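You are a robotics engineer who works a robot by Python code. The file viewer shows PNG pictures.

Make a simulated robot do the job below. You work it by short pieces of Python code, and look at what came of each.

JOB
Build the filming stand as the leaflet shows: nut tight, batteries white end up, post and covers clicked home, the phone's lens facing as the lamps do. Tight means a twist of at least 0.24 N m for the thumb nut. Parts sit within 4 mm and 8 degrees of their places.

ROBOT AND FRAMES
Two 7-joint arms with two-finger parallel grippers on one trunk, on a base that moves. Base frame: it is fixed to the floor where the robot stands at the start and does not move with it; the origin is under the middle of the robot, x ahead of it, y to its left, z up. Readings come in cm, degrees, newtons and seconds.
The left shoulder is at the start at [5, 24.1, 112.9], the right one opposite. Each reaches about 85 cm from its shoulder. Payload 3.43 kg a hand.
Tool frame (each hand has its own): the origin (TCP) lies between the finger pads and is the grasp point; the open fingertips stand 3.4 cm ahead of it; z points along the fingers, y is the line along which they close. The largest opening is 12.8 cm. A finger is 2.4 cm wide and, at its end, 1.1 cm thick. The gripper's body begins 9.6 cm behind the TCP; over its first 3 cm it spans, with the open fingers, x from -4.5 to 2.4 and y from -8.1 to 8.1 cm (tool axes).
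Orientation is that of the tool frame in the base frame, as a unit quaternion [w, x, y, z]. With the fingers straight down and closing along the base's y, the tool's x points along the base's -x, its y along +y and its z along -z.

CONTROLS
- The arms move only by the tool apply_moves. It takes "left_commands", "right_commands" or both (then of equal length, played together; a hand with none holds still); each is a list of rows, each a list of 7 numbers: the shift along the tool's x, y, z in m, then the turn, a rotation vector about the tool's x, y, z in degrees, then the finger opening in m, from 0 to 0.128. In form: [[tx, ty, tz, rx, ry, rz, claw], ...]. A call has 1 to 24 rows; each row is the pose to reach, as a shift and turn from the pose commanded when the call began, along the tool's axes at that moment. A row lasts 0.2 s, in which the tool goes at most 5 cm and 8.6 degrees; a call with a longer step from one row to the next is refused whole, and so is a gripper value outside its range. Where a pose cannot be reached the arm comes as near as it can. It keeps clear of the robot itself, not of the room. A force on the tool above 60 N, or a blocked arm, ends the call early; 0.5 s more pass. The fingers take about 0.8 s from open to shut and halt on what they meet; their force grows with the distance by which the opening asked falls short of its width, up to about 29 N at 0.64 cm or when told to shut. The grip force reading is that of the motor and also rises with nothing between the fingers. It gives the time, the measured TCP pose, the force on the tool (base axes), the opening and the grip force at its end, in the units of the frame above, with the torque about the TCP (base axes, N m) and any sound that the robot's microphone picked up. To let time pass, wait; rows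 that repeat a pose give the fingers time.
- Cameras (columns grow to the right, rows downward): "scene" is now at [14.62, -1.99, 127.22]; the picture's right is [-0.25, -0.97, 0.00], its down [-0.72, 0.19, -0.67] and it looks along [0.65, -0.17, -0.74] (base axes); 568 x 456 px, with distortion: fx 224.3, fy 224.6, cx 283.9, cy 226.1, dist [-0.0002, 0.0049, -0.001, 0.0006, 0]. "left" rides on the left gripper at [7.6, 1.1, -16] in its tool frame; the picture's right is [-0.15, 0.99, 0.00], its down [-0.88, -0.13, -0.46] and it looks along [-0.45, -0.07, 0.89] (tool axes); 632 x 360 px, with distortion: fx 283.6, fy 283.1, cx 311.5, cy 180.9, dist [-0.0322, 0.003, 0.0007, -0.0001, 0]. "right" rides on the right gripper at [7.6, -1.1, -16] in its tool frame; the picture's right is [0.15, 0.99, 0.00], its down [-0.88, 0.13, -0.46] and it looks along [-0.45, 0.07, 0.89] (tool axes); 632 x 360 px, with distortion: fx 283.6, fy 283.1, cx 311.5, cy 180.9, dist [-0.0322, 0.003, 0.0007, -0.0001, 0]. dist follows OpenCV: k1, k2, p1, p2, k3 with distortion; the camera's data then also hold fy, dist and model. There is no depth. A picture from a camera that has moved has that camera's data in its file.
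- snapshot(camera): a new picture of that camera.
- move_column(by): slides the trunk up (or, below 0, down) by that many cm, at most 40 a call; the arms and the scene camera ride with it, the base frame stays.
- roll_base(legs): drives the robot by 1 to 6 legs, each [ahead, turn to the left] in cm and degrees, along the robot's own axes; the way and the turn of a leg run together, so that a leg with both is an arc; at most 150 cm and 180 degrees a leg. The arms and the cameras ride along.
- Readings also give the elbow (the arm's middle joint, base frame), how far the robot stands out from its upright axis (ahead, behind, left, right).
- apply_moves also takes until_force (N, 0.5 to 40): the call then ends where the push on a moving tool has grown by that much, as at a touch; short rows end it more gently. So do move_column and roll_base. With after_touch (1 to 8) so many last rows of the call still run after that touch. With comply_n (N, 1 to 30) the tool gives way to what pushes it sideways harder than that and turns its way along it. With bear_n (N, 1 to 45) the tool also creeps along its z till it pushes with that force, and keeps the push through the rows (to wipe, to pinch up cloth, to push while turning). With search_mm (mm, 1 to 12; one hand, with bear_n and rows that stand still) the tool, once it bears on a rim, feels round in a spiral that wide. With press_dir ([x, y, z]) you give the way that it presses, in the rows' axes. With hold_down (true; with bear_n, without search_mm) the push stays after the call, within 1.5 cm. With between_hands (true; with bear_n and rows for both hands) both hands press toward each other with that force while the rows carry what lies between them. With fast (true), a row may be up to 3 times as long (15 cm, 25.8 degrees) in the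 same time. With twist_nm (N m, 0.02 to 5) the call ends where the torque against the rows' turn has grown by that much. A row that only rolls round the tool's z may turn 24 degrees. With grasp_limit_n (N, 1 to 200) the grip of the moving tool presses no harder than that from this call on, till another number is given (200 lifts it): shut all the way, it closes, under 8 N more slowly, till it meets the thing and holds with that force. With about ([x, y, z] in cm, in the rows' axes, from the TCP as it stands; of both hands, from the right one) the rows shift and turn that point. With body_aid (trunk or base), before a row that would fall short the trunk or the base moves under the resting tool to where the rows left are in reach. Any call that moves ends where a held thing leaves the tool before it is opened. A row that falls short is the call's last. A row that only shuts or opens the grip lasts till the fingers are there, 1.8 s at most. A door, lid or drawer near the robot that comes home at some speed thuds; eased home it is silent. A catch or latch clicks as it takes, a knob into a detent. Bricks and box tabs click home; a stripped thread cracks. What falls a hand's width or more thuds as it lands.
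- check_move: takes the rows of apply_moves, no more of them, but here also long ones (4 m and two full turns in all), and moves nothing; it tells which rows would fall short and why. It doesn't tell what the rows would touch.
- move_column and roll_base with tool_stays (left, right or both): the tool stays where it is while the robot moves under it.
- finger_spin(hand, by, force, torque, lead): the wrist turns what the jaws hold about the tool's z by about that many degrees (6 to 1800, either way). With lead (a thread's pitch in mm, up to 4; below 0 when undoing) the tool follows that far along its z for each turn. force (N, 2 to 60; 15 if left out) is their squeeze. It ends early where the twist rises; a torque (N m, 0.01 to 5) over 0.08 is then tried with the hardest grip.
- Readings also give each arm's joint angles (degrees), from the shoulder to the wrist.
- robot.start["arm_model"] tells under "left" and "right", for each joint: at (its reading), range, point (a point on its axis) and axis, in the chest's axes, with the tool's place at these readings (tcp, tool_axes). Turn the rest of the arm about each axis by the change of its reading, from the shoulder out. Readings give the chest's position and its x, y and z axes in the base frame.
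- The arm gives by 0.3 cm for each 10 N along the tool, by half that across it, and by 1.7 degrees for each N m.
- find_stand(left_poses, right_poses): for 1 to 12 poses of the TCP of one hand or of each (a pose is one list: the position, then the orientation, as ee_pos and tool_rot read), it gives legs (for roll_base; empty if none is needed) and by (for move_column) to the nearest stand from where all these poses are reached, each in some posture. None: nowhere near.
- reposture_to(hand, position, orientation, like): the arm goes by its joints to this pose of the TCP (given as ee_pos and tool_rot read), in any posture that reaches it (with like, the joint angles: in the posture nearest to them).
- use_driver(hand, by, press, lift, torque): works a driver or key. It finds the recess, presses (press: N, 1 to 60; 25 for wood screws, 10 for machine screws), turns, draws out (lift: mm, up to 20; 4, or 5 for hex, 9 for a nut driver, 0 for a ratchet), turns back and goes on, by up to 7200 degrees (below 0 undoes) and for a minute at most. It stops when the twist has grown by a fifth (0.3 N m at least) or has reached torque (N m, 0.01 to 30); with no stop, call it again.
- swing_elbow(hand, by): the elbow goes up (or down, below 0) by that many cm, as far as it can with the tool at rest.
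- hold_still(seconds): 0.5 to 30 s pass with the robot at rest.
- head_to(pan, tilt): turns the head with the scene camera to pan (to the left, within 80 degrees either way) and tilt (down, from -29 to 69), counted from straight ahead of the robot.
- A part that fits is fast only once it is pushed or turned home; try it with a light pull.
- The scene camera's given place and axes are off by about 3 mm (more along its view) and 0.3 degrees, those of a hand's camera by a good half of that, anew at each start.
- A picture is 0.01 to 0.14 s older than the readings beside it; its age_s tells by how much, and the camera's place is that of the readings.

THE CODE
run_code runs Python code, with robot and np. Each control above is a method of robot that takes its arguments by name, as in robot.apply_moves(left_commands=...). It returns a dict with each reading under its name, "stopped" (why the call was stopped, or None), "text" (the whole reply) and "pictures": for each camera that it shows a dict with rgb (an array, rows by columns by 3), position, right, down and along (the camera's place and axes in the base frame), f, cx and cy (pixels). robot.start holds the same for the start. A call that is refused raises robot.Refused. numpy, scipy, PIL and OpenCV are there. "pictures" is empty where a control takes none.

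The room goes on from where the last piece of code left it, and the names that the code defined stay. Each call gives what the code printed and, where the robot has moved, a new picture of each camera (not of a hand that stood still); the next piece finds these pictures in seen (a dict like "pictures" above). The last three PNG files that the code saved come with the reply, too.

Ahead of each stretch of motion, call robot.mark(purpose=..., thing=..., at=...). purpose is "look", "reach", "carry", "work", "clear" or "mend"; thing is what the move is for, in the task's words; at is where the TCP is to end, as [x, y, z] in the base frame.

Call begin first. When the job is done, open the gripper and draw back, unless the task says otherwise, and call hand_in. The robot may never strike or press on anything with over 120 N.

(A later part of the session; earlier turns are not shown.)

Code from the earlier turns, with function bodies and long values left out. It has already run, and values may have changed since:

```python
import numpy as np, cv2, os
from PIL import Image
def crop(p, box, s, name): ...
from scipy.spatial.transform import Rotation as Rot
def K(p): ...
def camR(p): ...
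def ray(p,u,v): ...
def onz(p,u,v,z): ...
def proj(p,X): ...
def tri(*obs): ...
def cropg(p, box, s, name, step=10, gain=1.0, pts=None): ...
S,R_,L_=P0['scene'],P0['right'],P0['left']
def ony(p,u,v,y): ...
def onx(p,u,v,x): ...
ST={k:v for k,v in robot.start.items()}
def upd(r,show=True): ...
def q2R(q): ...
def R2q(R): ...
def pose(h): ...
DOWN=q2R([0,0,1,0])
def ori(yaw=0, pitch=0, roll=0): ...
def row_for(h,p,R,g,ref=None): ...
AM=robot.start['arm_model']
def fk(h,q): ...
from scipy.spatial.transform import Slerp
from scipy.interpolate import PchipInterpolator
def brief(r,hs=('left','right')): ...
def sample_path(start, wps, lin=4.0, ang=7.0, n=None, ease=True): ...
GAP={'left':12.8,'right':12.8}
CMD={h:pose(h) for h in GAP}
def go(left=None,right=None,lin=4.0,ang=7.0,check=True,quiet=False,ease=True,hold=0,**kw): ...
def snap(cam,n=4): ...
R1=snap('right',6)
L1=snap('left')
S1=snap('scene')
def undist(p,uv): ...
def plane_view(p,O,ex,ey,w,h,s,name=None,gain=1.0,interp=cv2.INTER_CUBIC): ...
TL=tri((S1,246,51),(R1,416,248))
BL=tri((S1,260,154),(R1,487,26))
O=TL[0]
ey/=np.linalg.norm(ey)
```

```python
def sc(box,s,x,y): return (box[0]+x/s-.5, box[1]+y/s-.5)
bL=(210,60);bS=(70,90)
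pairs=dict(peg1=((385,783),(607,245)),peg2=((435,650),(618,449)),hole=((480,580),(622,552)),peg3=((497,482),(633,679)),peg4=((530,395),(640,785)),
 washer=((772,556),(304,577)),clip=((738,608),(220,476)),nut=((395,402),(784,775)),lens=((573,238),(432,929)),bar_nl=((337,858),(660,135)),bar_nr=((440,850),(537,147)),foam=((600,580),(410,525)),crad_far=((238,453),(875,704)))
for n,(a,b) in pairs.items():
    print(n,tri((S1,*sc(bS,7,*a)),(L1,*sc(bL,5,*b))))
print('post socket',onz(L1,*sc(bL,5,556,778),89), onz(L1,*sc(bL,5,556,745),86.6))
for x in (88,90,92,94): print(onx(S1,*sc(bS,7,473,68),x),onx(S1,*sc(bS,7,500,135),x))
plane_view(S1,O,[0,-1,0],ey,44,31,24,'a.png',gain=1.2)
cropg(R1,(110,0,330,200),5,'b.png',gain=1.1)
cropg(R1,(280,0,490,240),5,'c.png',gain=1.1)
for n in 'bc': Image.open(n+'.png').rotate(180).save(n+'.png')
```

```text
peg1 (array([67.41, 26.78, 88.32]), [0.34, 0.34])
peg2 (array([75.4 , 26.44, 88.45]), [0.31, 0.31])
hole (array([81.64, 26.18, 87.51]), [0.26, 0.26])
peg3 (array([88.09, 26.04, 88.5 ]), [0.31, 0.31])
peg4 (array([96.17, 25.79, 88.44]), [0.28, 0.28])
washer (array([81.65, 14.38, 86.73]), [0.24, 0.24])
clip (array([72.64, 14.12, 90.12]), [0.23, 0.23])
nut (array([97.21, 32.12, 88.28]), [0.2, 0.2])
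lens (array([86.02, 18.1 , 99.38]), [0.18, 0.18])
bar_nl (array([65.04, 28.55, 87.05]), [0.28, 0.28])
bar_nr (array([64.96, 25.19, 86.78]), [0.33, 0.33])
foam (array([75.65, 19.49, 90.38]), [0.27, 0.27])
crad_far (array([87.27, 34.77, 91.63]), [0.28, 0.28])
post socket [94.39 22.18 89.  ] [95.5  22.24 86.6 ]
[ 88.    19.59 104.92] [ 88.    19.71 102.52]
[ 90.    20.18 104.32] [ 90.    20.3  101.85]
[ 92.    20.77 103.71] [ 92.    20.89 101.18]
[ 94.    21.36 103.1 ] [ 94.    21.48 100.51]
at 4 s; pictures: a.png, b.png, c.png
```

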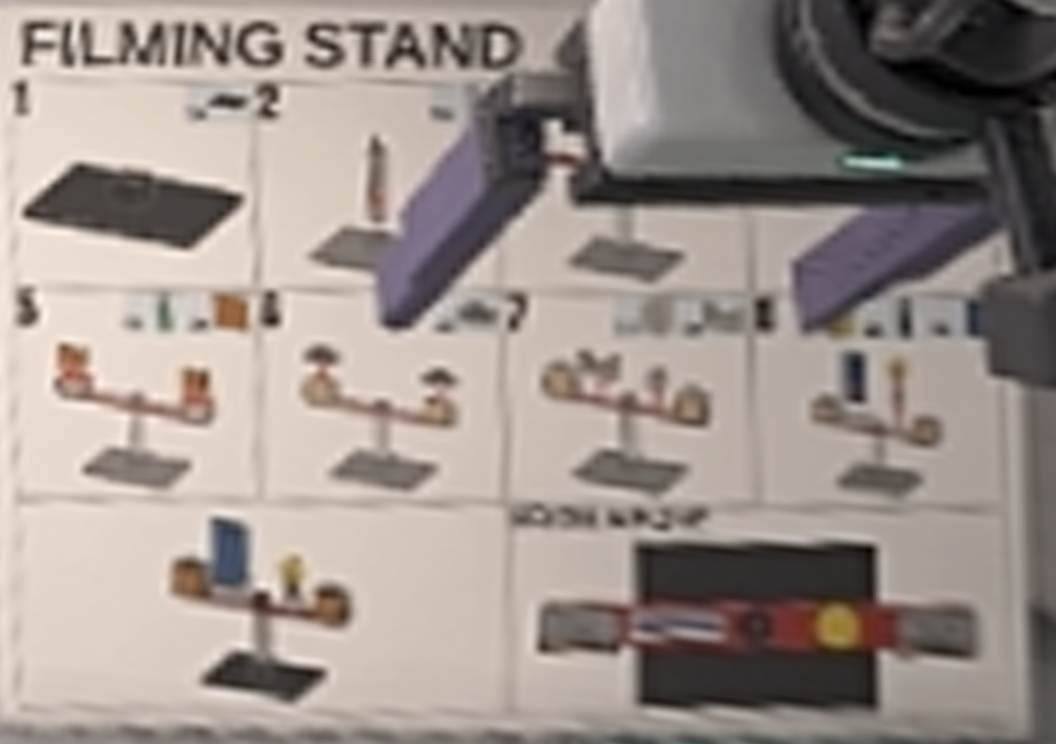

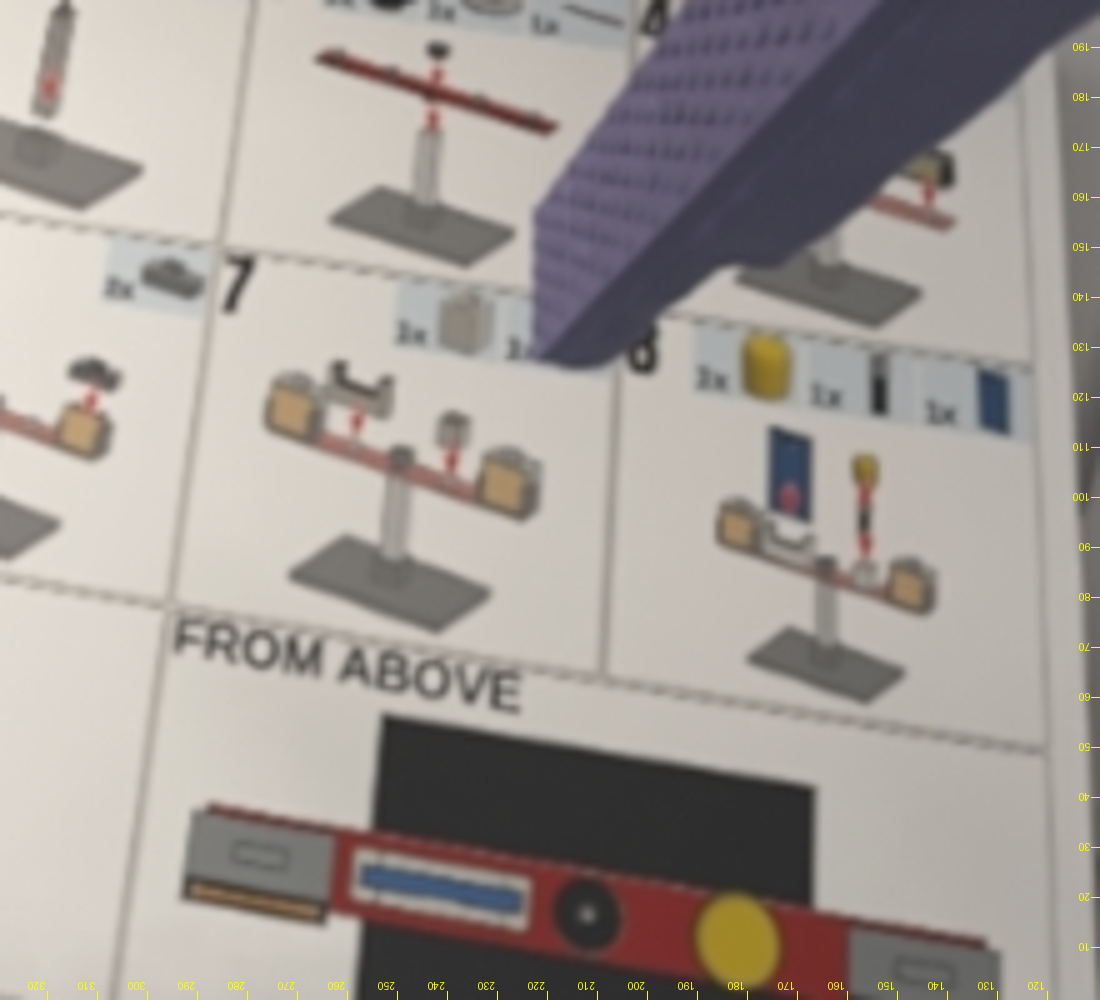

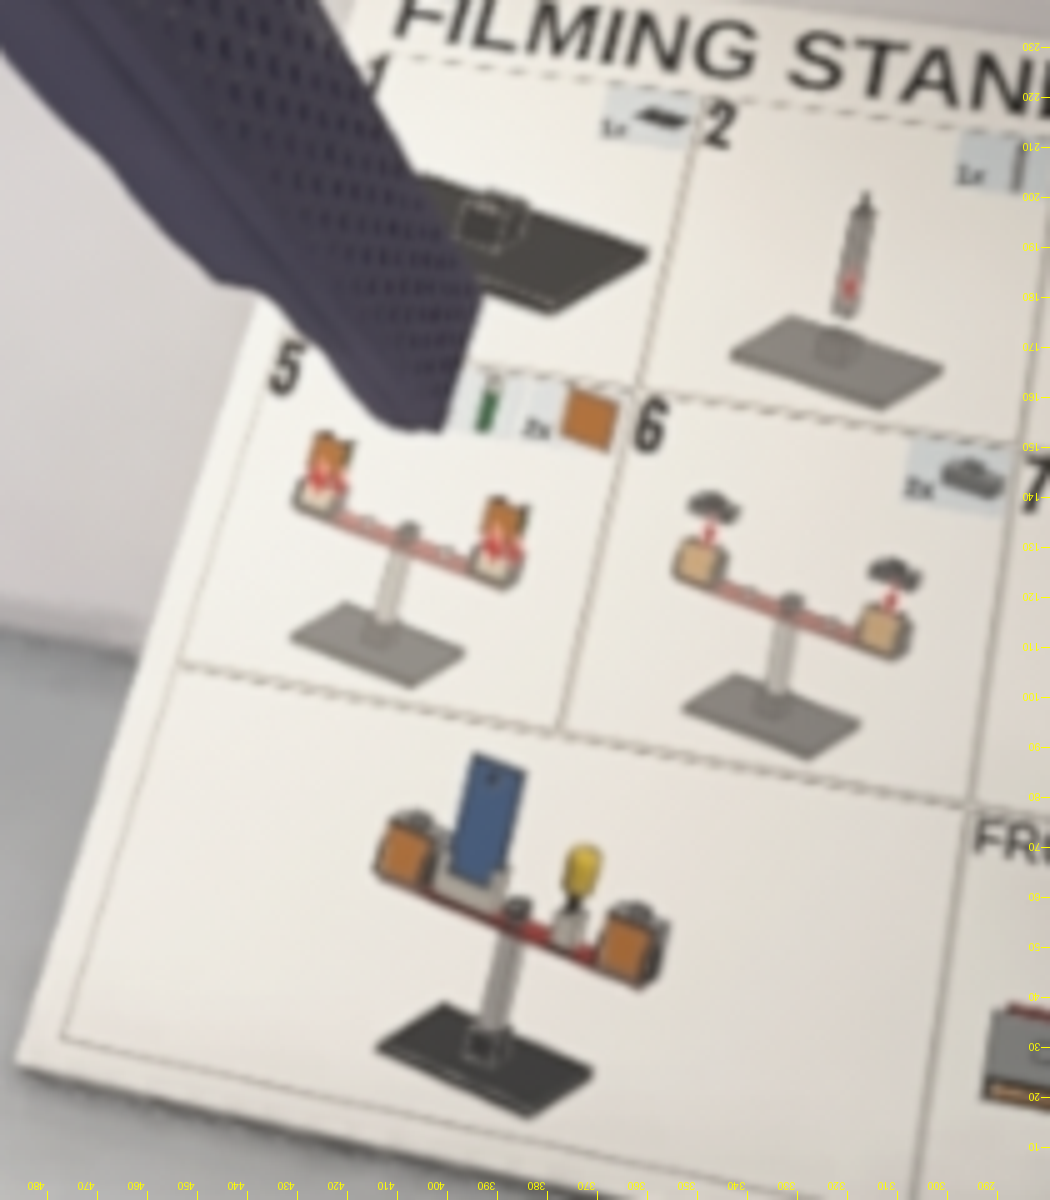

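```python
wp=[([64,-29,111],ori(-50,22),12.8),([54,-27,110],ori(-120,5),12.8),([46,-26,108],ori(-200,18),12.8)]
robot.mark(purpose='look',thing='room between robot and table',at=[46,-26,108])
r=go(right=wp)
```

```text
CHECK: right hand would fall short: row 4, 5, 6, 7, 8, 9, 10, 11, 12, 13, 14, 15, 16, 17, 18, 19, 20 (row 4: joint 1, 2 at its end (1 is at the shoulder); short by 0.8 cm and 4.0 degrees; another posture of the arm reaches the last pose; with body_aid the robot looks for a place from which the rows are in reach)
Traceback (most recent call last):
  File "code10", line 4, in <module>
    r=go(right=wp)
  File "code7", line 47, in go
    print('CHECK:',c['text']); raise RuntimeError('not in reach')
                               ^^^^^^^^^^^^^^^^^^^^^^^^^^^^^^^^^^
RuntimeError: not in reach
at 4 s; pictures: scene
```

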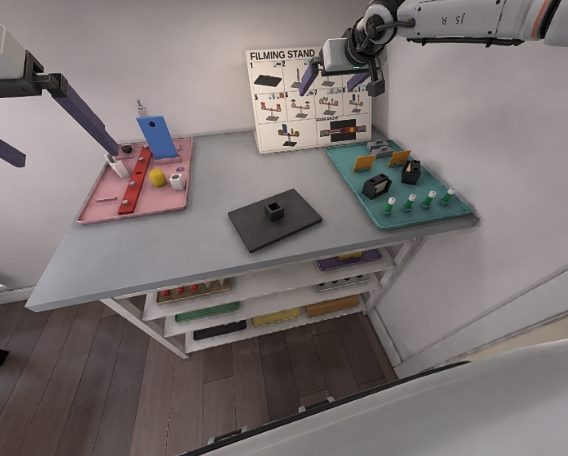

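```python
from scipy.optimize import least_squares
for h in AM:
    AM[h]['P']=np.array(AM[h]['point']); A=np.array(AM[h]['axis']); AM[h]['A']=A/np.linalg.norm(A,axis=1)[:,None]; AM[h]['rng']=np.array(AM[h]['range'])
    AM[h]['Kx']=[np.array([[0,-a[2],a[1]],[a[2],0,-a[0]],[-a[1],a[0],0]]) for a in AM[h]['A']]
def fkj(h,q):
    m=AM[h]; R=np.eye(3); t=np.zeros(3); pts=np.zeros((7,3)); ax=np.zeros((7,3))
    for i in range(7):
        pt=m['P'][i]; pts[i]=R@pt+t; ax[i]=R@m['A'][i]
        th=np.radians(q[i]-m['at'][i]); Kx=m['Kx'][i]; Ri=np.eye(3)+np.sin(th)*Kx+(1-np.cos(th))*Kx@Kx
        t=t+R@(pt-Ri@pt); R=R@Ri
    p=R@np.array(m['tcp'])+t
    J=np.vstack([np.cross(ax,p-pts).T,ax.T*20])
    return p,R@np.array(m['tool_axes']).T,pts,J
def stand_now():
    ca=np.array(ST['chest axes']); return (*ST['chest position'],np.degrees(np.arctan2(ca[0][1],ca[0][0])))
def to_chest(p,R,stand):
    Rc=Rot.from_euler('z',stand[3],degrees=True); return Rc.inv().apply(np.array(p,float)-np.array(stand[:3])),(Rc.inv()*R).as_matrix()
def ik(h,p,R,stand,q0,it=60,margin=0):
    pc,Rc=to_chest(p,R,stand); q=np.array(q0,float); lo,hi=AM[h]['rng'][:,0]+margin,AM[h]['rng'][:,1]-margin
    for k in range(it):
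        x,Rx,pts,J=fkj(h,q); e=np.r_[pc-x,Rot.from_matrix(Rc@Rx.T).as_rotvec()*20]
        if np.linalg.norm(e)<0.03: break
        free=np.ones(7,bool)
        for _ in range(3):
            Jf=J*free; dq=np.degrees(Jf.T@np.linalg.solve(Jf@Jf.T+0.5*np.eye(6),e))
            bad=((q<=lo)&(dq<0))|((q>=hi)&(dq>0))
            if not bad.any(): break
            free&=~bad
        s=max(1,np.abs(dq).max()/15); q=np.clip(q+dq/s,lo,hi)
    el=Rot.from_euler('z',stand[3],degrees=True).apply(pts[3])+np.array(stand[:3])
    return q,np.linalg.norm(e),el
def allik(h,p,R,stand,n=40,seed=0):
    rs=np.random.RandomState(seed); out=[]
    for i in range(n):
        q0=rs.uniform(*AM[h]['rng'].T); q,e,el=ik(h,p,R,stand,q0)
        if e<0.1: out.append((q,el,np.min(np.minimum(q-AM[h]['rng'][:,0],AM[h]['rng'][:,1]-q))))
    return sorted(out,key=lambda x:-x[2])
def show_ik(h,p,R,stand,k=4,n=40):
    o=allik(h,p,R,stand,n); print(h,p,'solutions',len(o))
    for q,el,m in o[:k]: print('   ',q.round(0),'elbow',el.round(0),'margin %.0f'%m)
    return o
st=stand_now(); print(st)
o=show_ik('right',[46,-26,108],ori(-200,18),st,8)
o=show_ik('right',[44,-12,108],ori(-200,18),st,8)
o=show_ik('left',[46,24,108],ori(200,18),st,8)
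```

```text
(0.04, -0.02, 112.83, np.float64(0.0))
right [46, -26, 108] solutions 21
    [ 130.   36. -125.   74.  136. -103. -130.] elbow [ 26. -41. 129.] margin 12
    [-57. 141.  67.  74. -51. 108.  54.] elbow [ 26. -42. 126.] margin 6
    [ 122.   40. -109.   74.  -53.  109.   55.] elbow [ 27. -42. 125.] margin 6
    [ 138.   30. -142.   74.  -33.   97.   43.] elbow [ 25. -39. 132.] margin 5
    [136. -21. 138.  74.  38. 100. -11.] elbow [ 26. -14. 133.] margin 2
    [136. -22. 136.  74.  39. 100. -12.] elbow [ 27. -14. 133.] margin 1
    [ 135.  -22.  135.   74. -140. -101.  168.] elbow [ 27. -14. 133.] margin 1
    [ 135.  -22.  134.   74. -139. -101.  168.] elbow [ 27. -14. 132.] margin 1
right [44, -12, 108] solutions 7
    [ 122.   25. -108.   78.  -44.  100.   71.] elbow [ 30. -36. 128.] margin 15
    [ 138.   16. -137.   78.  -23.   90.   55.] elbow [ 26. -31. 134.] margin 10
    [ 111.   27.  -90.   78.  124. -108. -102.] elbow [ 32. -36. 123.] margin 7
    [110.  27. -89.  78. -56. 108.  78.] elbow [ 32. -36. 123.] margin 7
    [ 102.   26.  -76.   78.  116. -115.  -98.] elbow [ 33. -36. 119.] margin 0
    [ 102.   26.  -76.   78.  116. -115.  -98.] elbow [ 33. -36. 119.] margin 0
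    [102.  26. -76.  78. -64. 115.  82.] elbow [ 33. -36. 119.] margin 0
left [46, 24, 108] solutions 21
    [ 125.   37. -115.   74.  131. -106. -124.] elbow [ 27.  41. 127.] margin 9
    [ 120.   38. -106.   74.  -53.  109.   58.] elbow [ 28.  42. 125.] margin 6
    [ 138.   28. -141.   74.  -32.   96.   44.] elbow [ 25.  38. 133.] margin 6
    [-58. 143.  69.  74. -51. 107.  57.] elbow [ 27.  41. 126.] margin 4
    [ 116.   39. -100.   74.  -56.  111.   60.] elbow [ 28.  42. 124.] margin 4
    [139. -21. 143.  74.  36.  98.  -7.] elbow [ 26.  14. 134.] margin 2
    [137. -22. 140.  74.  38. 100.  -8.] elbow [ 26.  13. 133.] margin 1
    [ -66.  141.   83.   74.  122. -113. -119.] elbow [ 28.  42. 123.] margin 0
at 4 s; pictures: none, as the robot has not moved
```

```python
def sync():
    for h in CMD: CMD[h]=pose(h)
robot.mark(purpose='clear',thing='leaflet',at=[40,-20,111])
r=go(right=[([56,-26,110],ori(-15,35),12.8),([40,-20,111],ori(-70,5),12.8)])
robot.mark(purpose='reach',thing='post',at=[77,0,110])
r=upd(robot.roll_base(legs=[[3,32],[17,0],[0,-67]])); sync(); brief(r); print(r['robot x, y, heading'],r['stands out'],r['chest position'])
```

```text
t 7.8 stopped=None
 right p=[39.99, -20.11, 111.09] ypr=[-70.3   4.9  -0. ] F=[-0.3, 1.1, 0.1] M=[0.02, -0.02, -0.02] gap=12.8 gf=0.2 elbow=[20.6, -41.85, 133.53] q=[-35.0, 142.6, 60.1, 103.2, -52.2, 92.6, -55.7]
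  [right joints allow a turn about the tool's z of]: [230.0, -120.0]
t 13.8 stopped=None
 left p=[76.9, -3.07, 110.06] ypr=[-35.6  24.1  -0.2] F=[0.6, 0.0, 0.4] M=[0.0, 0.0, -0.01] gap=12.78 gf=0.1 elbow=[64.37, 31.18, 123.19] q=[116.0, 44.9, -92.3, 91.5, -88.6, 89.0, -133.4]
 right p=[38.18, -29.67, 111.05] ypr=[-105.8    5.    -0.2] F=[0.0, 0.4, -1.1] M=[-0.01, 0.01, -0.02] gap=12.8 gf=0.2 elbow=[9.49, -35.59, 133.52] q=[-34.9, 142.7, 60.0, 103.1, -52.2, 92.6, -56.0]
[16.97, 10.25, -35.6] [58.5, 28.0, 50.9, 48.6] [17.2, 10.04, 112.98]
at 14 s; pictures: scene, right, left
```

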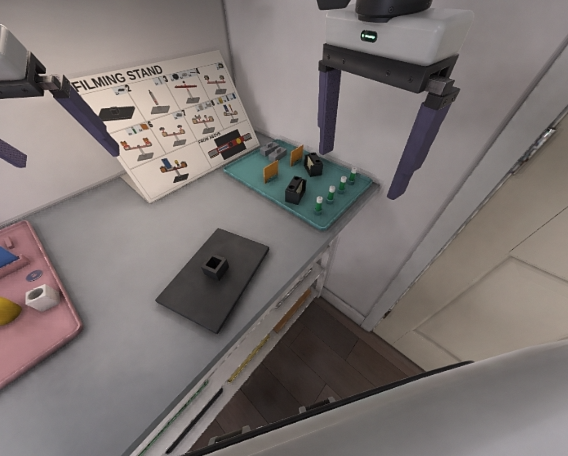

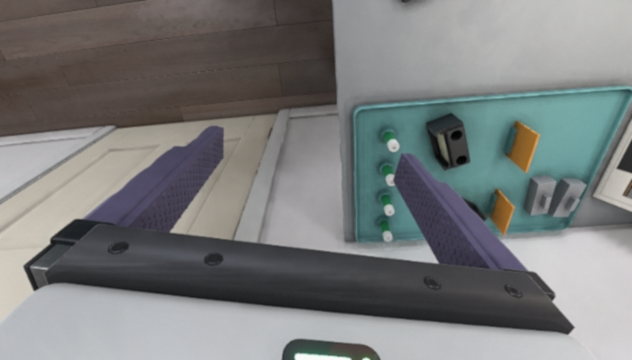

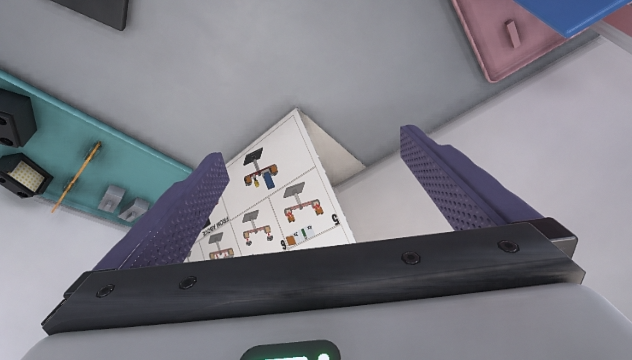

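```python
S2=snap('scene');R2=snap('right');L2=snap('left')
cropg(L2,(430,0,632,110),6,'a.png',gain=1.2)
cropg(R2,(340,80,632,250),4,'b.png',gain=1.3)
cropg(S2,(145,220,280,340),8,'c.png',gain=1.5,pts=proj(S2,[[44.7,-2.23,86.89],[57.58,1.36,87.13],[61.96,-17.05,87.2],[49.82,-21.32,87.24],[54.02,-9.96,89.98]]))
```

```text
at 14 s; pictures: a.png, b.png, c.png
```

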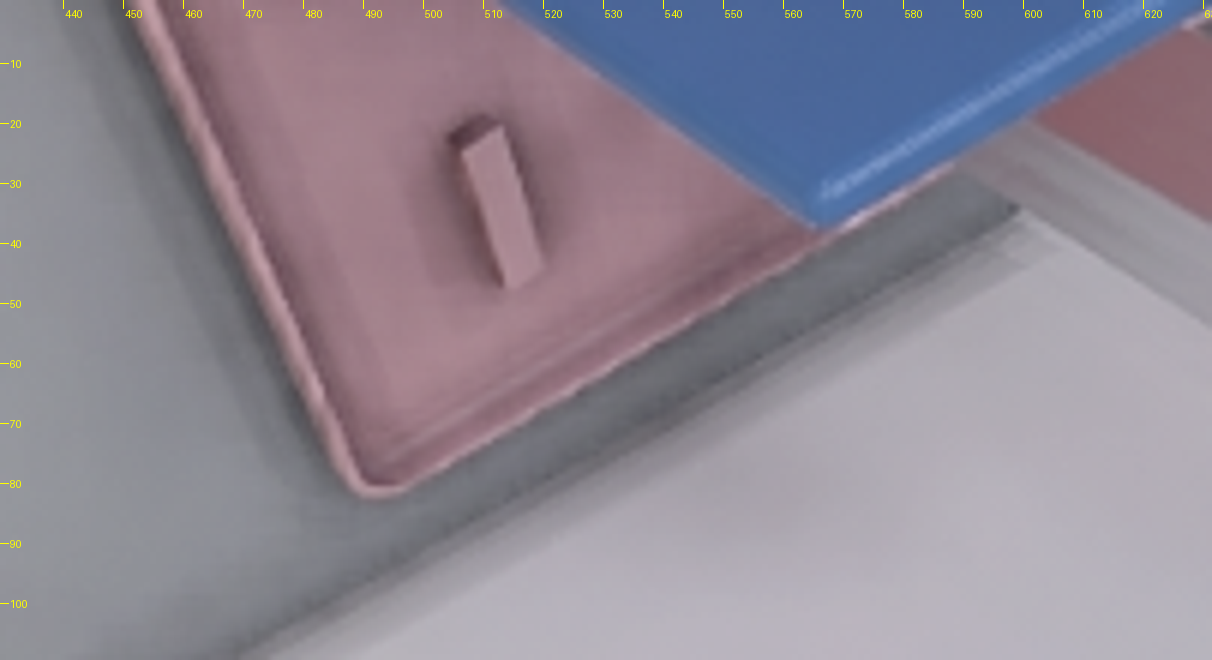

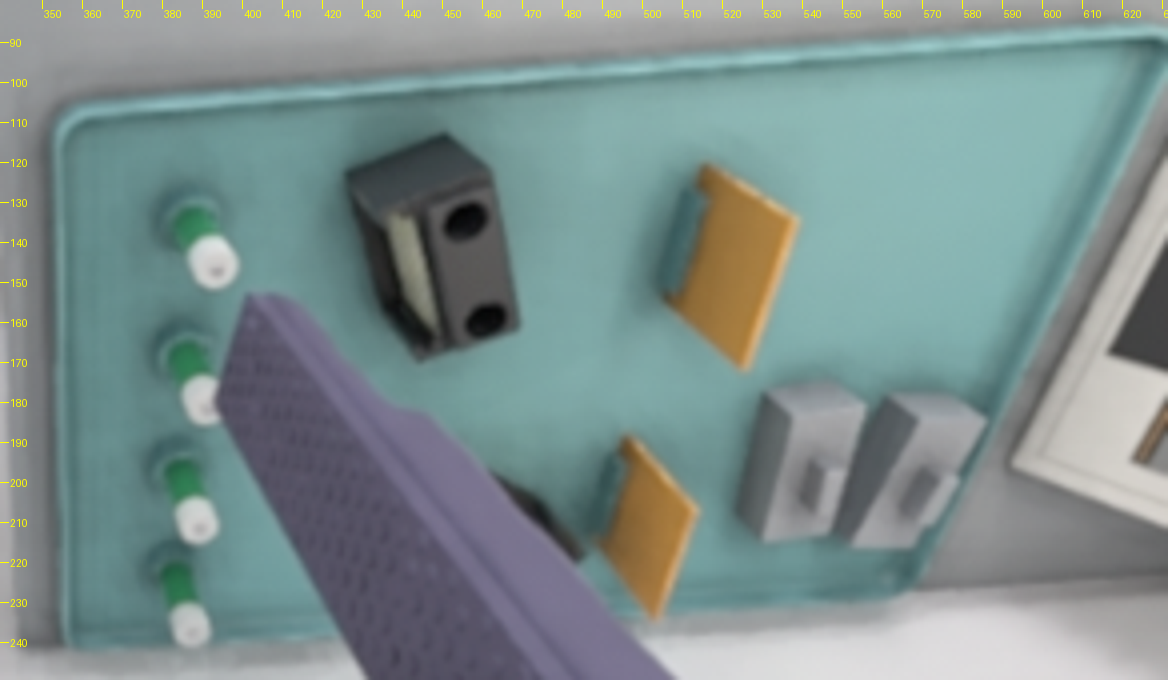

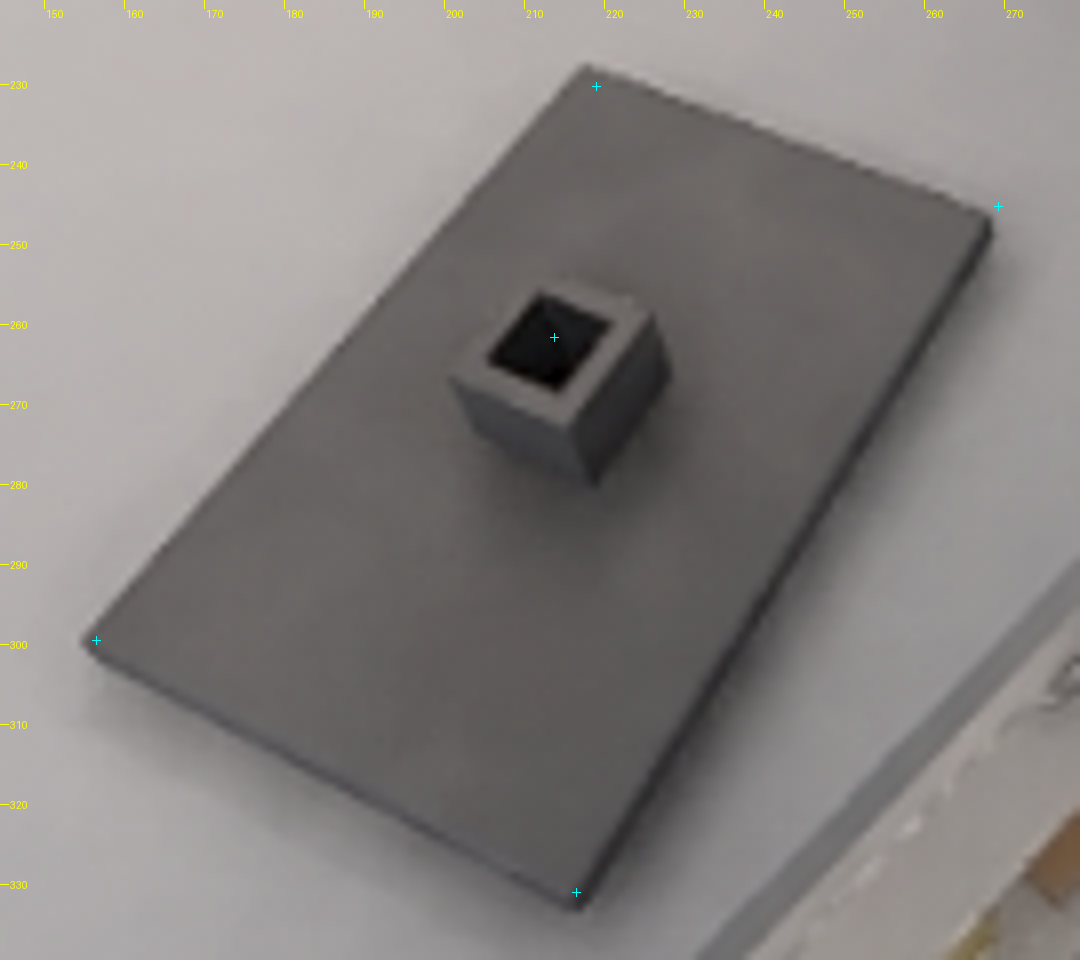

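```python
st=stand_now(); print(st)
def world(stand,x): return Rot.from_euler('z',stand[3],degrees=True).apply(x)+np.array(stand[:3])
tgt=([52,-22,112],ori(-222,15))
o=show_ik('right',*tgt,st,8,n=60)
q0=np.array(ST['right_joint angles'])
cands=[x for x in o if x[0][0]>60 and x[0][5]>0 and x[0][1]>0]
for q1,el,m in cands[:2]:
    print('to',q1.round(0))
    for s in np.linspace(0,1,9):
        p,R,pts,_=fkj('right',q0+(q1-q0)*s); print('  ',world(st,p).round(0),'elbow',world(st,pts[3]).round(0),'wrist',world(st,pts[5]).round(0))
import inspect
print([m for m in dir(robot) if not m.startswith('_')])
```

```text
(17.2, 10.04, 112.98, np.float64(-35.72282880397961))
right [52, -22, 112] solutions 13
    [ 135.    1. -135.   56.  -20.  100.   43.] elbow [ 27. -25. 134.] margin 12
    [ 129.    5. -120.   56.  -33.  103.   50.] elbow [ 27. -28. 132.] margin 12
    [ 123.    8. -108.   56.  136. -107. -125.] elbow [ 27. -30. 129.] margin 8
    [ 122.    8. -106.   56.  -45.  108.   56.] elbow [ 27. -30. 129.] margin 7
    [ 121.    8. -104.   56.  -47.  109.   56.] elbow [ 27. -30. 129.] margin 6
    [ 135.    1. -135.   56.  159. -100. -137.] elbow [ 27. -25. 134.] margin 5
    [116.   9. -94.  56. -55. 113.  60.] elbow [ 28. -31. 127.] margin 2
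    [ 114.    9.  -90.   56.  122. -114. -119.] elbow [ 28. -31. 126.] margin 1
to [ 135.    1. -135.   56.  -20.  100.   43.]
   [ 38. -30. 111.] elbow [ 10. -36. 133.] wrist [ 39. -28. 135.]
   [ 30. -41. 115.] elbow [ -2. -36. 131.] wrist [ 26. -42. 138.]
   [ 23. -46. 112.] elbow [ -9. -37. 123.] wrist [ 14. -53. 132.]
   [ 25. -46. 106.] elbow [ -9. -39. 113.] wrist [ 12. -59. 121.]
   [ 33. -41. 103.] elbow [ -2. -42. 107.] wrist [ 21. -60. 112.]
   [ 42. -33. 104.] elbow [  9. -43. 107.] wrist [ 36. -55. 112.]
   [ 48. -24. 106.] elbow [ 19. -41. 114.] wrist [ 48. -45. 117.]
   [ 50. -20. 107.] elbow [ 25. -35. 124.] wrist [ 55. -35. 125.]
   [ 52. -22. 112.] elbow [ 27. -25. 134.] wrist [ 57. -26. 135.]
to [ 129.    5. -120.   56.  -33.  103.   50.]
   [ 38. -30. 111.] elbow [ 10. -36. 133.] wrist [ 39. -28. 135.]
   [ 30. -41. 115.] elbow [ -2. -36. 131.] wrist [ 27. -42. 138.]
   [ 23. -47. 113.] elbow [ -9. -37. 123.] wrist [ 14. -52. 134.]
   [ 24. -48. 107.] elbow [-10. -39. 114.] wrist [ 11. -59. 124.]
   [ 31. -44. 104.] elbow [ -3. -41. 108.] wrist [ 18. -61. 115.]
   [ 40. -37. 104.] elbow [  7. -43. 107.] wrist [ 32. -57. 113.]
   [ 47. -28. 106.] elbow [ 17. -42. 113.] wrist [ 46. -48. 118.]
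   [ 50. -23. 108.] elbow [ 24. -37. 122.] wrist [ 54. -37. 126.]
   [ 52. -22. 112.] elbow [ 27. -28. 132.] wrist [ 57. -26. 135.]
['Refused', 'start']
at 14 s; pictures: none, as the robot has not moved
```

```python
def path_ext(h,q0,q1,st):
    ymin=1e9;zmin=1e9;tp=[]
    for s in np.linspace(0,1,13):
        p,R,pts,_=fkj(h,q0+(q1-q0)*s)
        P=[(pts[3],7),(pts[5],6),(p+R@[0,8,3.4],0.5),(p+R@[0,-8,3.4],.5),(p+R@[0,8,-12],3),(p+R@[0,-8,-12],3),(p+R@[8,0,-16],3.5)]
        for x,rad in P:
            w=world(st,x); ymin=min(ymin,w[1]-rad); zmin=min(zmin,w[2]-rad)
        tp.append(world(st,p))
    return ymin,zmin,np.array(tp)
res=[]
for pos in [(34,-16,108),(38,-16,108),(40,-22,108),(34,-22,108),(38,-12,106),(30,-24,106),(42,-14,106),(36,-18,104)]:
  for yaw,pit in [(-215,10),(-190,10),(-160,0)]:
    for qs in ([125,20,-110,110,-35,105,50],[105,30,-85,110,-45,110,50],[140,15,-130,110,-20,100,40]):
        q,e,el=ik('right',pos,ori(yaw,pit),st,qs,margin=3)
        if e<.1:
            ym,zm,tp=path_ext('right',q0,q,st); res.append((ym,zm,pos,yaw,pit,q))
res.sort(key=lambda x:-x[0])
for x in res[:14]: print(round(x[0],1),round(x[1],1),x[2:5],x[5].round(0))
```

```text
-52.0 99.7 ((30, -24, 106), -160, 0) [107.  53. -72. 128. -61. 108.  25.]
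-52.5 100.7 ((30, -24, 106), -160, 0) [129.  54. -97. 128. -56.  96.  18.]
-52.7 101.3 ((30, -24, 106), -160, 0) [ 151.   50. -121.  128.  -50.   85.    9.]
-52.7 104.0 ((34, -16, 108), -160, 0) [ 149.   33. -113.  123.  -42.   79.   18.]
-52.7 103.7 ((34, -16, 108), -160, 0) [130.  37. -92. 123. -51.  91.  30.]
-52.9 101.3 ((34, -16, 108), -160, 0) [112.  35. -73. 123. -58. 104.  39.]
-53.4 98.2 ((30, -24, 106), -215, 10) [116.  52. -86. 120. -54. 105.  73.]
-53.4 98.0 ((30, -24, 106), -190, 10) [112.  49. -82. 121. -56. 109.  53.]
-53.6 102.8 ((34, -16, 108), -215, 10) [ 158.   24. -130.  116.  -25.   77.   55.]
-53.6 100.4 ((34, -22, 108), -160, 0) [109.  43. -72. 120. -62. 108.  28.]
-53.6 103.1 ((34, -22, 108), -160, 0) [ 148.   41. -117.  120.  -47.   84.   10.]
-53.7 100.2 ((34, -16, 108), -215, 10) [120.  35. -86. 116. -49.  99.  84.]
-53.7 99.9 ((36, -18, 104), -160, 0) [ 144.   32. -117.  123.  -48.   74.   17.]
-53.7 98.8 ((30, -24, 106), -190, 10) [ 134.   48. -107.  121.  -50.   97.   43.]
at 14 s; pictures: none, as the robot has not moved
```

```python
q,e,el=ik('right',[34,-16,108],ori(-215,10),st,[135,33,-103,116,-43,90,76]); print(q,e,path_ext('right',q0,q,st)[:2])
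robot.mark(purpose='look',thing='room between robot and table',at=[34,-16,108])
r=upd(robot.reposture_to(hand='right',position=[34,-16,108],orientation=R2q(ori(-215,10)),like=[float(x) for x in q])); sync(); brief(r)
```

```text
[ 134.54   34.49 -102.72  115.88  -41.91   89.93   75.33] 0.009890624376933796 (np.float64(-53.79931599296666), np.float64(101.47757888837273))
Traceback (most recent call last):
  File "code16", line 4, in <module>
    r=upd(robot.reposture_to(hand='right',position=[34,-16,108],orientation=R2q(ori(-215,10)),like=[float(x) for x in q])); sync(); brief(r)
          ~~~~~~~~~~~~~~~~~~^^^^^^^^^^^^^^^^^^^^^^^^^^^^^^^^^^^^^^^^^^^^^^^^^^^^^^^^^^^^^^^^^^^^^^^^^^^^^^^^^^^^^^^^^^^^^
Refused: it found no way there; nothing moved
at 14 s; pictures: scene
```

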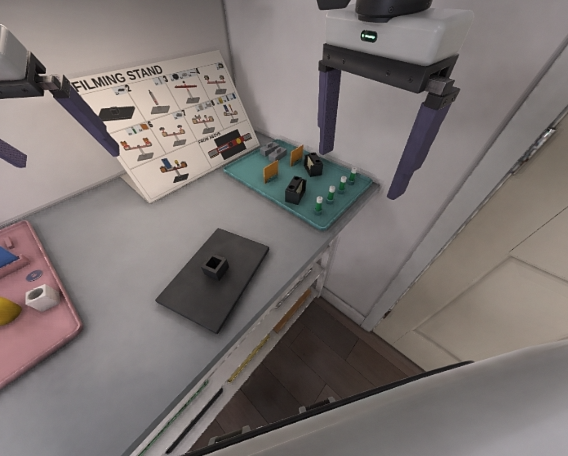

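```python
def dev(tp):
    a,b=tp[0],tp[-1]; d=b-a; t=np.clip((tp-a)@d/(d@d),0,1); return np.linalg.norm(tp-a-t[:,None]*d,axis=1).max(), min(a[2],b[2])-tp[:,2].min()
print(dev(path_ext('right',q0,q,st)[2]))
res=[]
for pos in [(34,-16,108),(30,-24,106),(28,-30,106),(24,-28,104),(30,-30,102),(34,-24,102),(26,-24,102),(36,-26,104),(24,-32,108)]:
  for yaw,pit in [(-235,10),(-215,10),(-190,10),(-160,0)]:
    for qs in ([125,40,-100,120,-45,100,50],[105,50,-75,120,-55,105,50],[145,45,-120,120,-45,85,40]):
        q,e,el=ik('right',pos,ori(yaw,pit),st,qs,margin=3)
        if e<.1:
            ym,zm,tp=path_ext('right',q0,q,st); d=dev(tp)
            if d[0]<18 and d[1]<4: res.append((ym,zm,pos,yaw,pit,q,d))
res.sort(key=lambda x:-x[0])
for x in res[:25]: print(round(x[0],1),round(x[1],1),x[2:5],x[5].round(0),np.round(x[6],1))
```

```text
(np.float64(17.98923375298296), np.float64(0.0))
-50.2 97.2 ((26, -24, 102), -160, 0) [102.  62. -70. 138. -63. 105.  25.] [17.3  0. ]
-50.2 99.1 ((24, -28, 104), -160, 0) [102.  70. -68. 135. -62. 110.  15.] [14.9  0.1]
-50.9 97.7 ((26, -24, 102), -160, 0) [123.  63. -94. 138. -61.  96.  20.] [18.  0.]
-51.1 99.1 ((24, -28, 104), -160, 0) [125.  71. -93. 135. -60. 103.  11.] [15.9  0.1]
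-51.5 96.3 ((26, -24, 102), -235, 10) [109.  63. -82. 132. -57. 102.  93.] [17.8  0. ]
-51.8 96.0 ((26, -24, 102), -215, 10) [107.  60. -81. 131. -58. 105.  76.] [17.8  0. ]
-51.8 95.8 ((26, -24, 102), -190, 10) [105.  57. -78. 132. -59. 108.  55.] [17.7  0. ]
-51.8 97.9 ((24, -28, 104), -235, 10) [110.  70. -81. 128. -56. 109.  85.] [15.6  0.2]
-51.9 99.1 ((24, -28, 104), -160, 0) [ 149.   69. -119.  135.  -57.   96.    6.] [16.5  0. ]
-52.0 97.6 ((24, -28, 104), -215, 10) [108.  67. -79. 128. -57. 111.  67.] [15.4  0.3]
-52.1 97.4 ((24, -28, 104), -190, 10) [111.  64. -82. 129. -58. 112.  45.] [15.4  0.5]
-52.4 101.7 ((24, -32, 108), -160, 0) [123.  72. -86. 125. -60. 112.   4.] [12.4  1.2]
-52.6 97.2 ((24, -28, 104), -235, 10) [ 135.   69. -109.  128.  -53.  101.   79.] [16.4  0.2]
-52.6 101.6 ((24, -32, 108), -160, 0) [128.  72. -91. 125. -59. 111.   3.] [12.6  1.3]
-52.6 97.2 ((24, -28, 104), -190, 10) [ 128.   64. -101.  129.  -56.  106.   40.] [15.9  0.4]
-52.7 96.4 ((26, -24, 102), -190, 10) [ 146.   51. -124.  132.  -50.   87.   40.] [17.7  0. ]
-52.7 104.0 ((34, -16, 108), -160, 0) [ 144.   35. -107.  123.  -45.   83.   22.] [17.3  0. ]
-52.7 97.1 ((24, -28, 104), -215, 10) [ 132.   66. -106.  128.  -54.  103.   62.] [16.1  0.3]
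-52.8 99.8 ((28, -30, 106), -160, 0) [105.  63. -71. 125. -65. 112.  12.] [15.5  1. ]
-52.9 96.4 ((26, -24, 102), -235, 10) [ 154.   55. -134.  132.  -47.   82.   78.] [17.9  0. ]
-52.9 96.3 ((26, -24, 102), -215, 10) [ 150.   53. -130.  131.  -48.   85.   61.] [17.8  0. ]
-53.1 97.1 ((24, -28, 104), -190, 10) [ 150.   60. -126.  129.  -52.   96.   34.] [15.9  0.4]
-53.2 99.9 ((28, -30, 106), -160, 0) [124.  64. -93. 125. -62. 104.   8.] [16.   0.8]
-53.3 101.3 ((24, -32, 108), -160, 0) [ 151.   70. -118.  125.  -57.  104.   -2.] [13.2  1.5]
-53.3 96.8 ((24, -28, 104), -215, 10) [ 154.   61. -131.  128.  -50.   94.   55.] [16.2  0.3]
at 14 s; pictures: none, as the robot has not moved
```

```python
q,e,el=ik('right',[25,-28,105],ori(-215,10),st,[120,67,-92,128,-56,107,65]); ym,zm,tp=path_ext('right',q0,q,st); print(q,e,ym,zm,dev(tp))
robot.mark(purpose='look',thing='room between robot and table',at=[25,-28,105])
r=upd(robot.reposture_to(hand='right',position=[25,-28,105],orientation=R2q(ori(-215,10)),like=[float(x) for x in q])); sync(); brief(r)
```

```text
[120.4   64.84 -91.7  125.14 -54.82 107.72  64.93] 4.5754333000725406e-05 -52.707525435840665 97.82672972282921 (np.float64(15.864488265204717), np.float64(0.5127336539033109))
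t 19.2 stopped=None
 left p=[76.89, -3.11, 110.07] ypr=[-35.6  24.1  -0. ] F=[0.2, -0.1, -0.4] M=[-0.02, 0.0, 0.0] gap=12.78 gf=0.1 elbow=[64.48, 30.59, 123.13] q=[116.2, 44.8, -92.5, 91.3, -88.5, 89.0, -133.4]
 right p=[25.0, -28.0, 104.96] ypr=[145.2  10.   -0.4] F=[-0.4, -0.1, 0.4] M=[0.0, 0.02, -0.01] gap=12.8 gf=0.0 elbow=[1.87, -42.31, 119.89] q=[117.7, 65.2, -88.1, 125.4, -54.8, 108.9, 65.6]
at 19 s; pictures: scene, right
```

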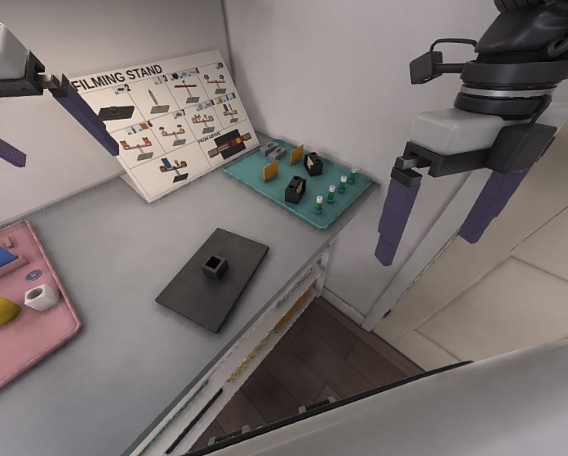

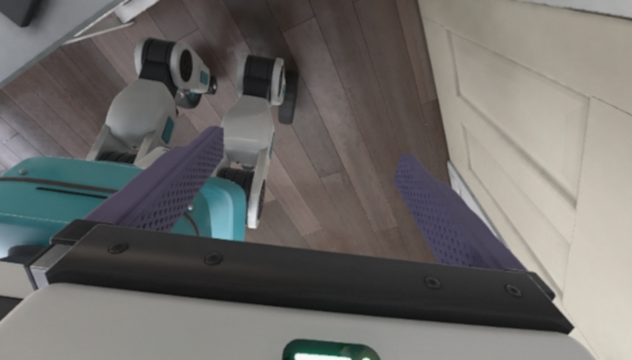

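```python
R3=snap('right')
st=stand_now(); print(st,ST['robot x, y, heading'])
def chest_of(X,st): return Rot.from_euler('z',-st[3],degrees=True).apply(np.array(X)-[st[0],st[1],0])
cropg(R3,(0,0,320,300),4,'a.png',gain=1.3,step=20)
for n,uv in dict(box_l=(22,158),box_r=(235,182),box_r2=(246,205),hipL=(120,158),hipR=(235,170),kneeL=(155,40),kneeR=(260,56),hipRout=(257,225)).items():
    print(n,[ (z,chest_of(onz(R3,*uv,z),st)[:2].round(0).tolist()) for z in (45,70,75,80,85,90)])
print('table edge',onz(R3,0,88,86.4),onz(R3,60,42,86.4),onz(R3,115,5,86.4))
```

```text
(17.43, 10.15, 112.83, np.float64(-35.738822290343)) [16.97, 10.24, -35.6]
box_l [(45, [-25.0, 64.0]), (70, [-3.0, 34.0]), (75, [1.0, 28.0]), (80, [5.0, 22.0]), (85, [9.0, 16.0]), (90, [14.0, 10.0])]
box_r [(45, [-22.0, -7.0]), (70, [-1.0, -13.0]), (75, [3.0, -14.0]), (80, [7.0, -16.0]), (85, [11.0, -17.0]), (90, [15.0, -18.0])]
box_r2 [(45, [-31.0, -11.0]), (70, [-8.0, -16.0]), (75, [-3.0, -17.0]), (80, [2.0, -18.0]), (85, [6.0, -19.0]), (90, [11.0, -20.0])]
hipL [(45, [-19.0, 30.0]), (70, [1.0, 11.0]), (75, [4.0, 8.0]), (80, [8.0, 4.0]), (85, [12.0, 0.0]), (90, [16.0, -4.0])]
hipR [(45, [-17.0, -7.0]), (70, [2.0, -13.0]), (75, [6.0, -14.0]), (80, [9.0, -16.0]), (85, [13.0, -17.0]), (90, [17.0, -18.0])]
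kneeL [(45, [19.0, 13.0]), (70, [26.0, -0.0]), (75, [27.0, -3.0]), (80, [28.0, -5.0]), (85, [30.0, -8.0]), (90, [31.0, -10.0])]
kneeR [(45, [19.0, -13.0]), (70, [26.0, -17.0]), (75, [27.0, -18.0]), (80, [28.0, -19.0]), (85, [30.0, -20.0]), (90, [31.0, -21.0])]
hipRout [(45, [-41.0, -15.0]), (70, [-14.0, -19.0]), (75, [-9.0, -19.0]), (80, [-3.0, -20.0]), (85, [2.0, -21.0]), (90, [7.0, -21.0])]
table edge [41.88  7.58 86.4 ] [41.65 -4.34 86.4 ] [ 41.22 -12.88  86.4 ]
at 19 s; pictures: a.png
```

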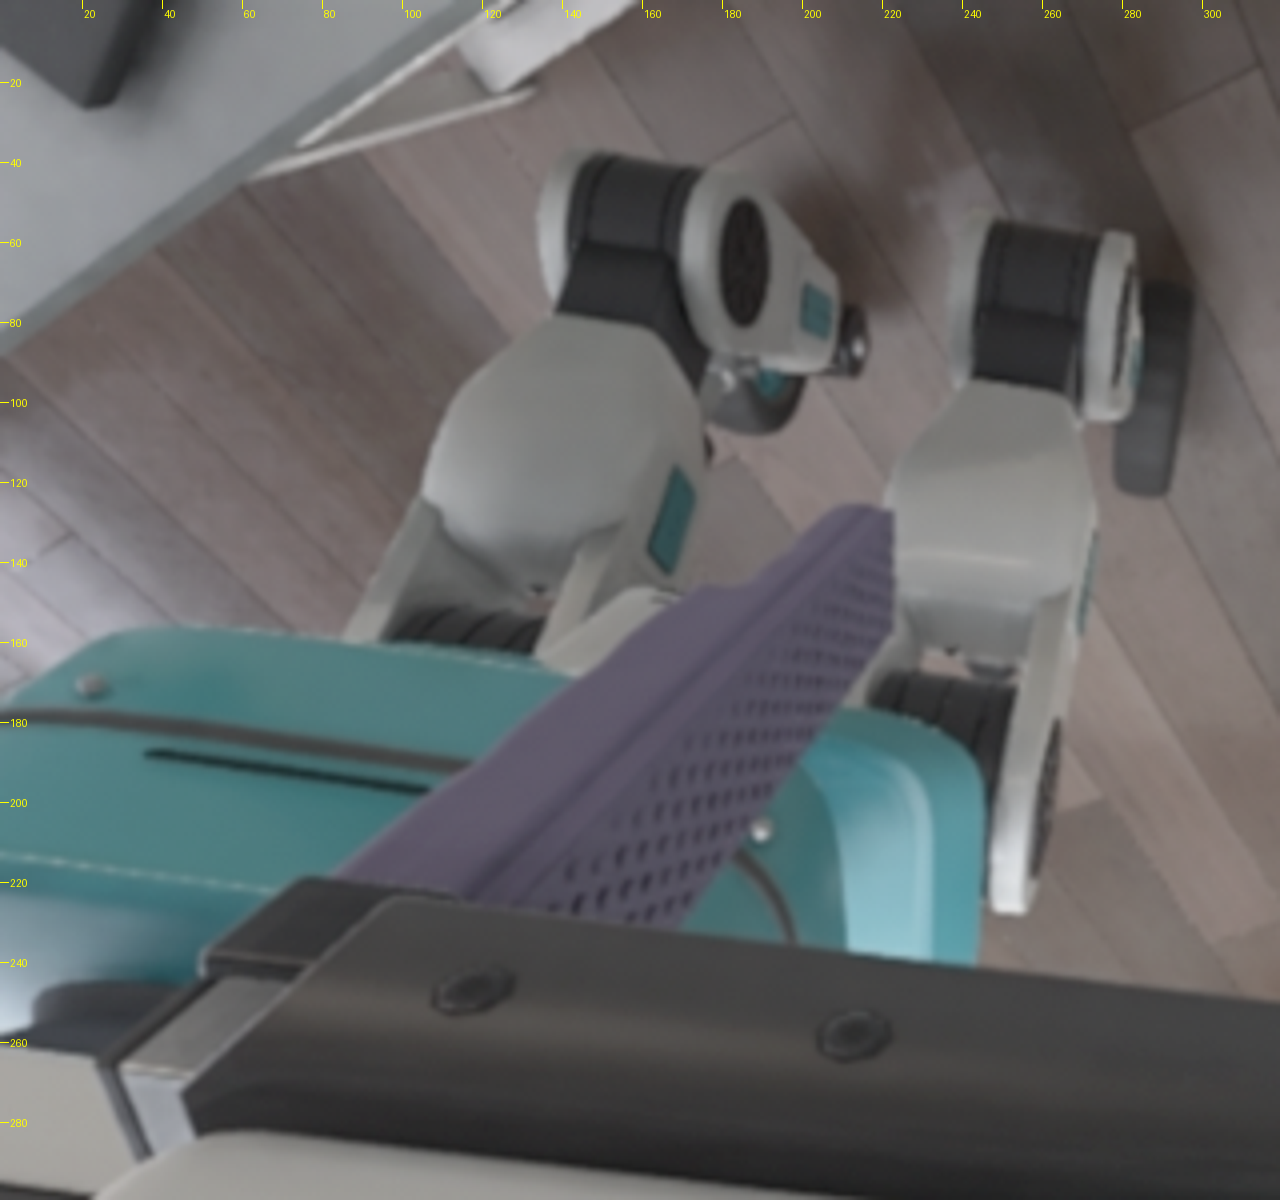

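```python
PICS={'S0':S,'R0':R_,'L0':L_,'S1':S1,'R1':R1,'L1':L1,'S2':S2,'R2':R2,'L2':L2,'R3':R3}
stB=(20.4,7.6,120.9,-42)
o=show_ik('left',[95.3,22,98],ori(-2,0),stB,3)
o=show_ik('left',[97.2,32.1,90.3],ori(10,0),stB,3)
o=show_ik('left',[54,-10,100],ori(15,0),stB,3)
robot.mark(purpose='reach',thing='post',at=[79,-12,118])
r=upd(robot.move_column(by=8)); 
r=upd(robot.roll_base(legs=[[4,-6.4]])); print(r['stopped'])
r=upd(robot.head_to(pan=35,tilt=48)); sync(); brief(r); print(r['robot x, y, heading'],r['chest position'])
```

```text
left [95.3, 22, 98] solutions 28
    [ 91.  13.  91.  59.  88.  90. 148.] elbow [ 68.   9. 122.] margin 24
    [ 89.  71. -87.  59.  89. -92.  28.] elbow [ 68.  35. 121.] margin 23
    [100.  14. 103.  59.  74.  82. 149.] elbow [ 68.   9. 125.] margin 23
left [97.2, 32.1, 90.3] solutions 27
    [ 82.  30.  95.  43. -85. -84. -22.] elbow [ 71.  18. 117.] margin 31
    [ 80.  30.  91.  43. -81. -86. -22.] elbow [ 71.  18. 116.] margin 29
    [ 56.  70. -49.  43.  76. -88.  21.] elbow [ 67.  36. 115.] margin 27
left [54, -10, 100] solutions 13
    [103.  32. -99. 117. -81.  83. -39.] elbow [ 70.  15. 127.] margin 27
    [ 85.  32. -79. 117. -90.  99. -38.] elbow [ 70.  15. 119.] margin 16
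    [  77.   30.  -71.  117.   86. -106.  142.] elbow [ 70.  14. 115.] margin 9
stopped in leg 1: the robot was blocked (the scanner: something stands in an arm's way); the commanded pose is now the measured one
t 25.3 stopped=None
 left p=[77.58, -7.01, 118.06] ypr=[-38.3  24.1  -0.2] F=[0.0, 0.4, -0.7] M=[-0.04, -0.03, 0.03] gap=12.78 gf=0.0 elbow=[66.75, 27.59, 130.94] q=[116.0, 44.9, -92.4, 91.6, -88.7, 88.9, -133.2]
 right p=[24.59, -29.27, 113.04] ypr=[142.7   9.8  -0.3] F=[-0.5, 0.9, 0.1] M=[-0.02, -0.01, -0.03] gap=12.8 gf=0.0 elbow=[0.95, -42.31, 128.11] q=[118.9, 65.2, -89.8, 125.3, -54.9, 108.3, 65.1]
  [stops so far]: 1
[18.72, 8.7, -38.3] [18.66, 8.86, 120.91]
at 25 s; pictures: scene, right, left
```

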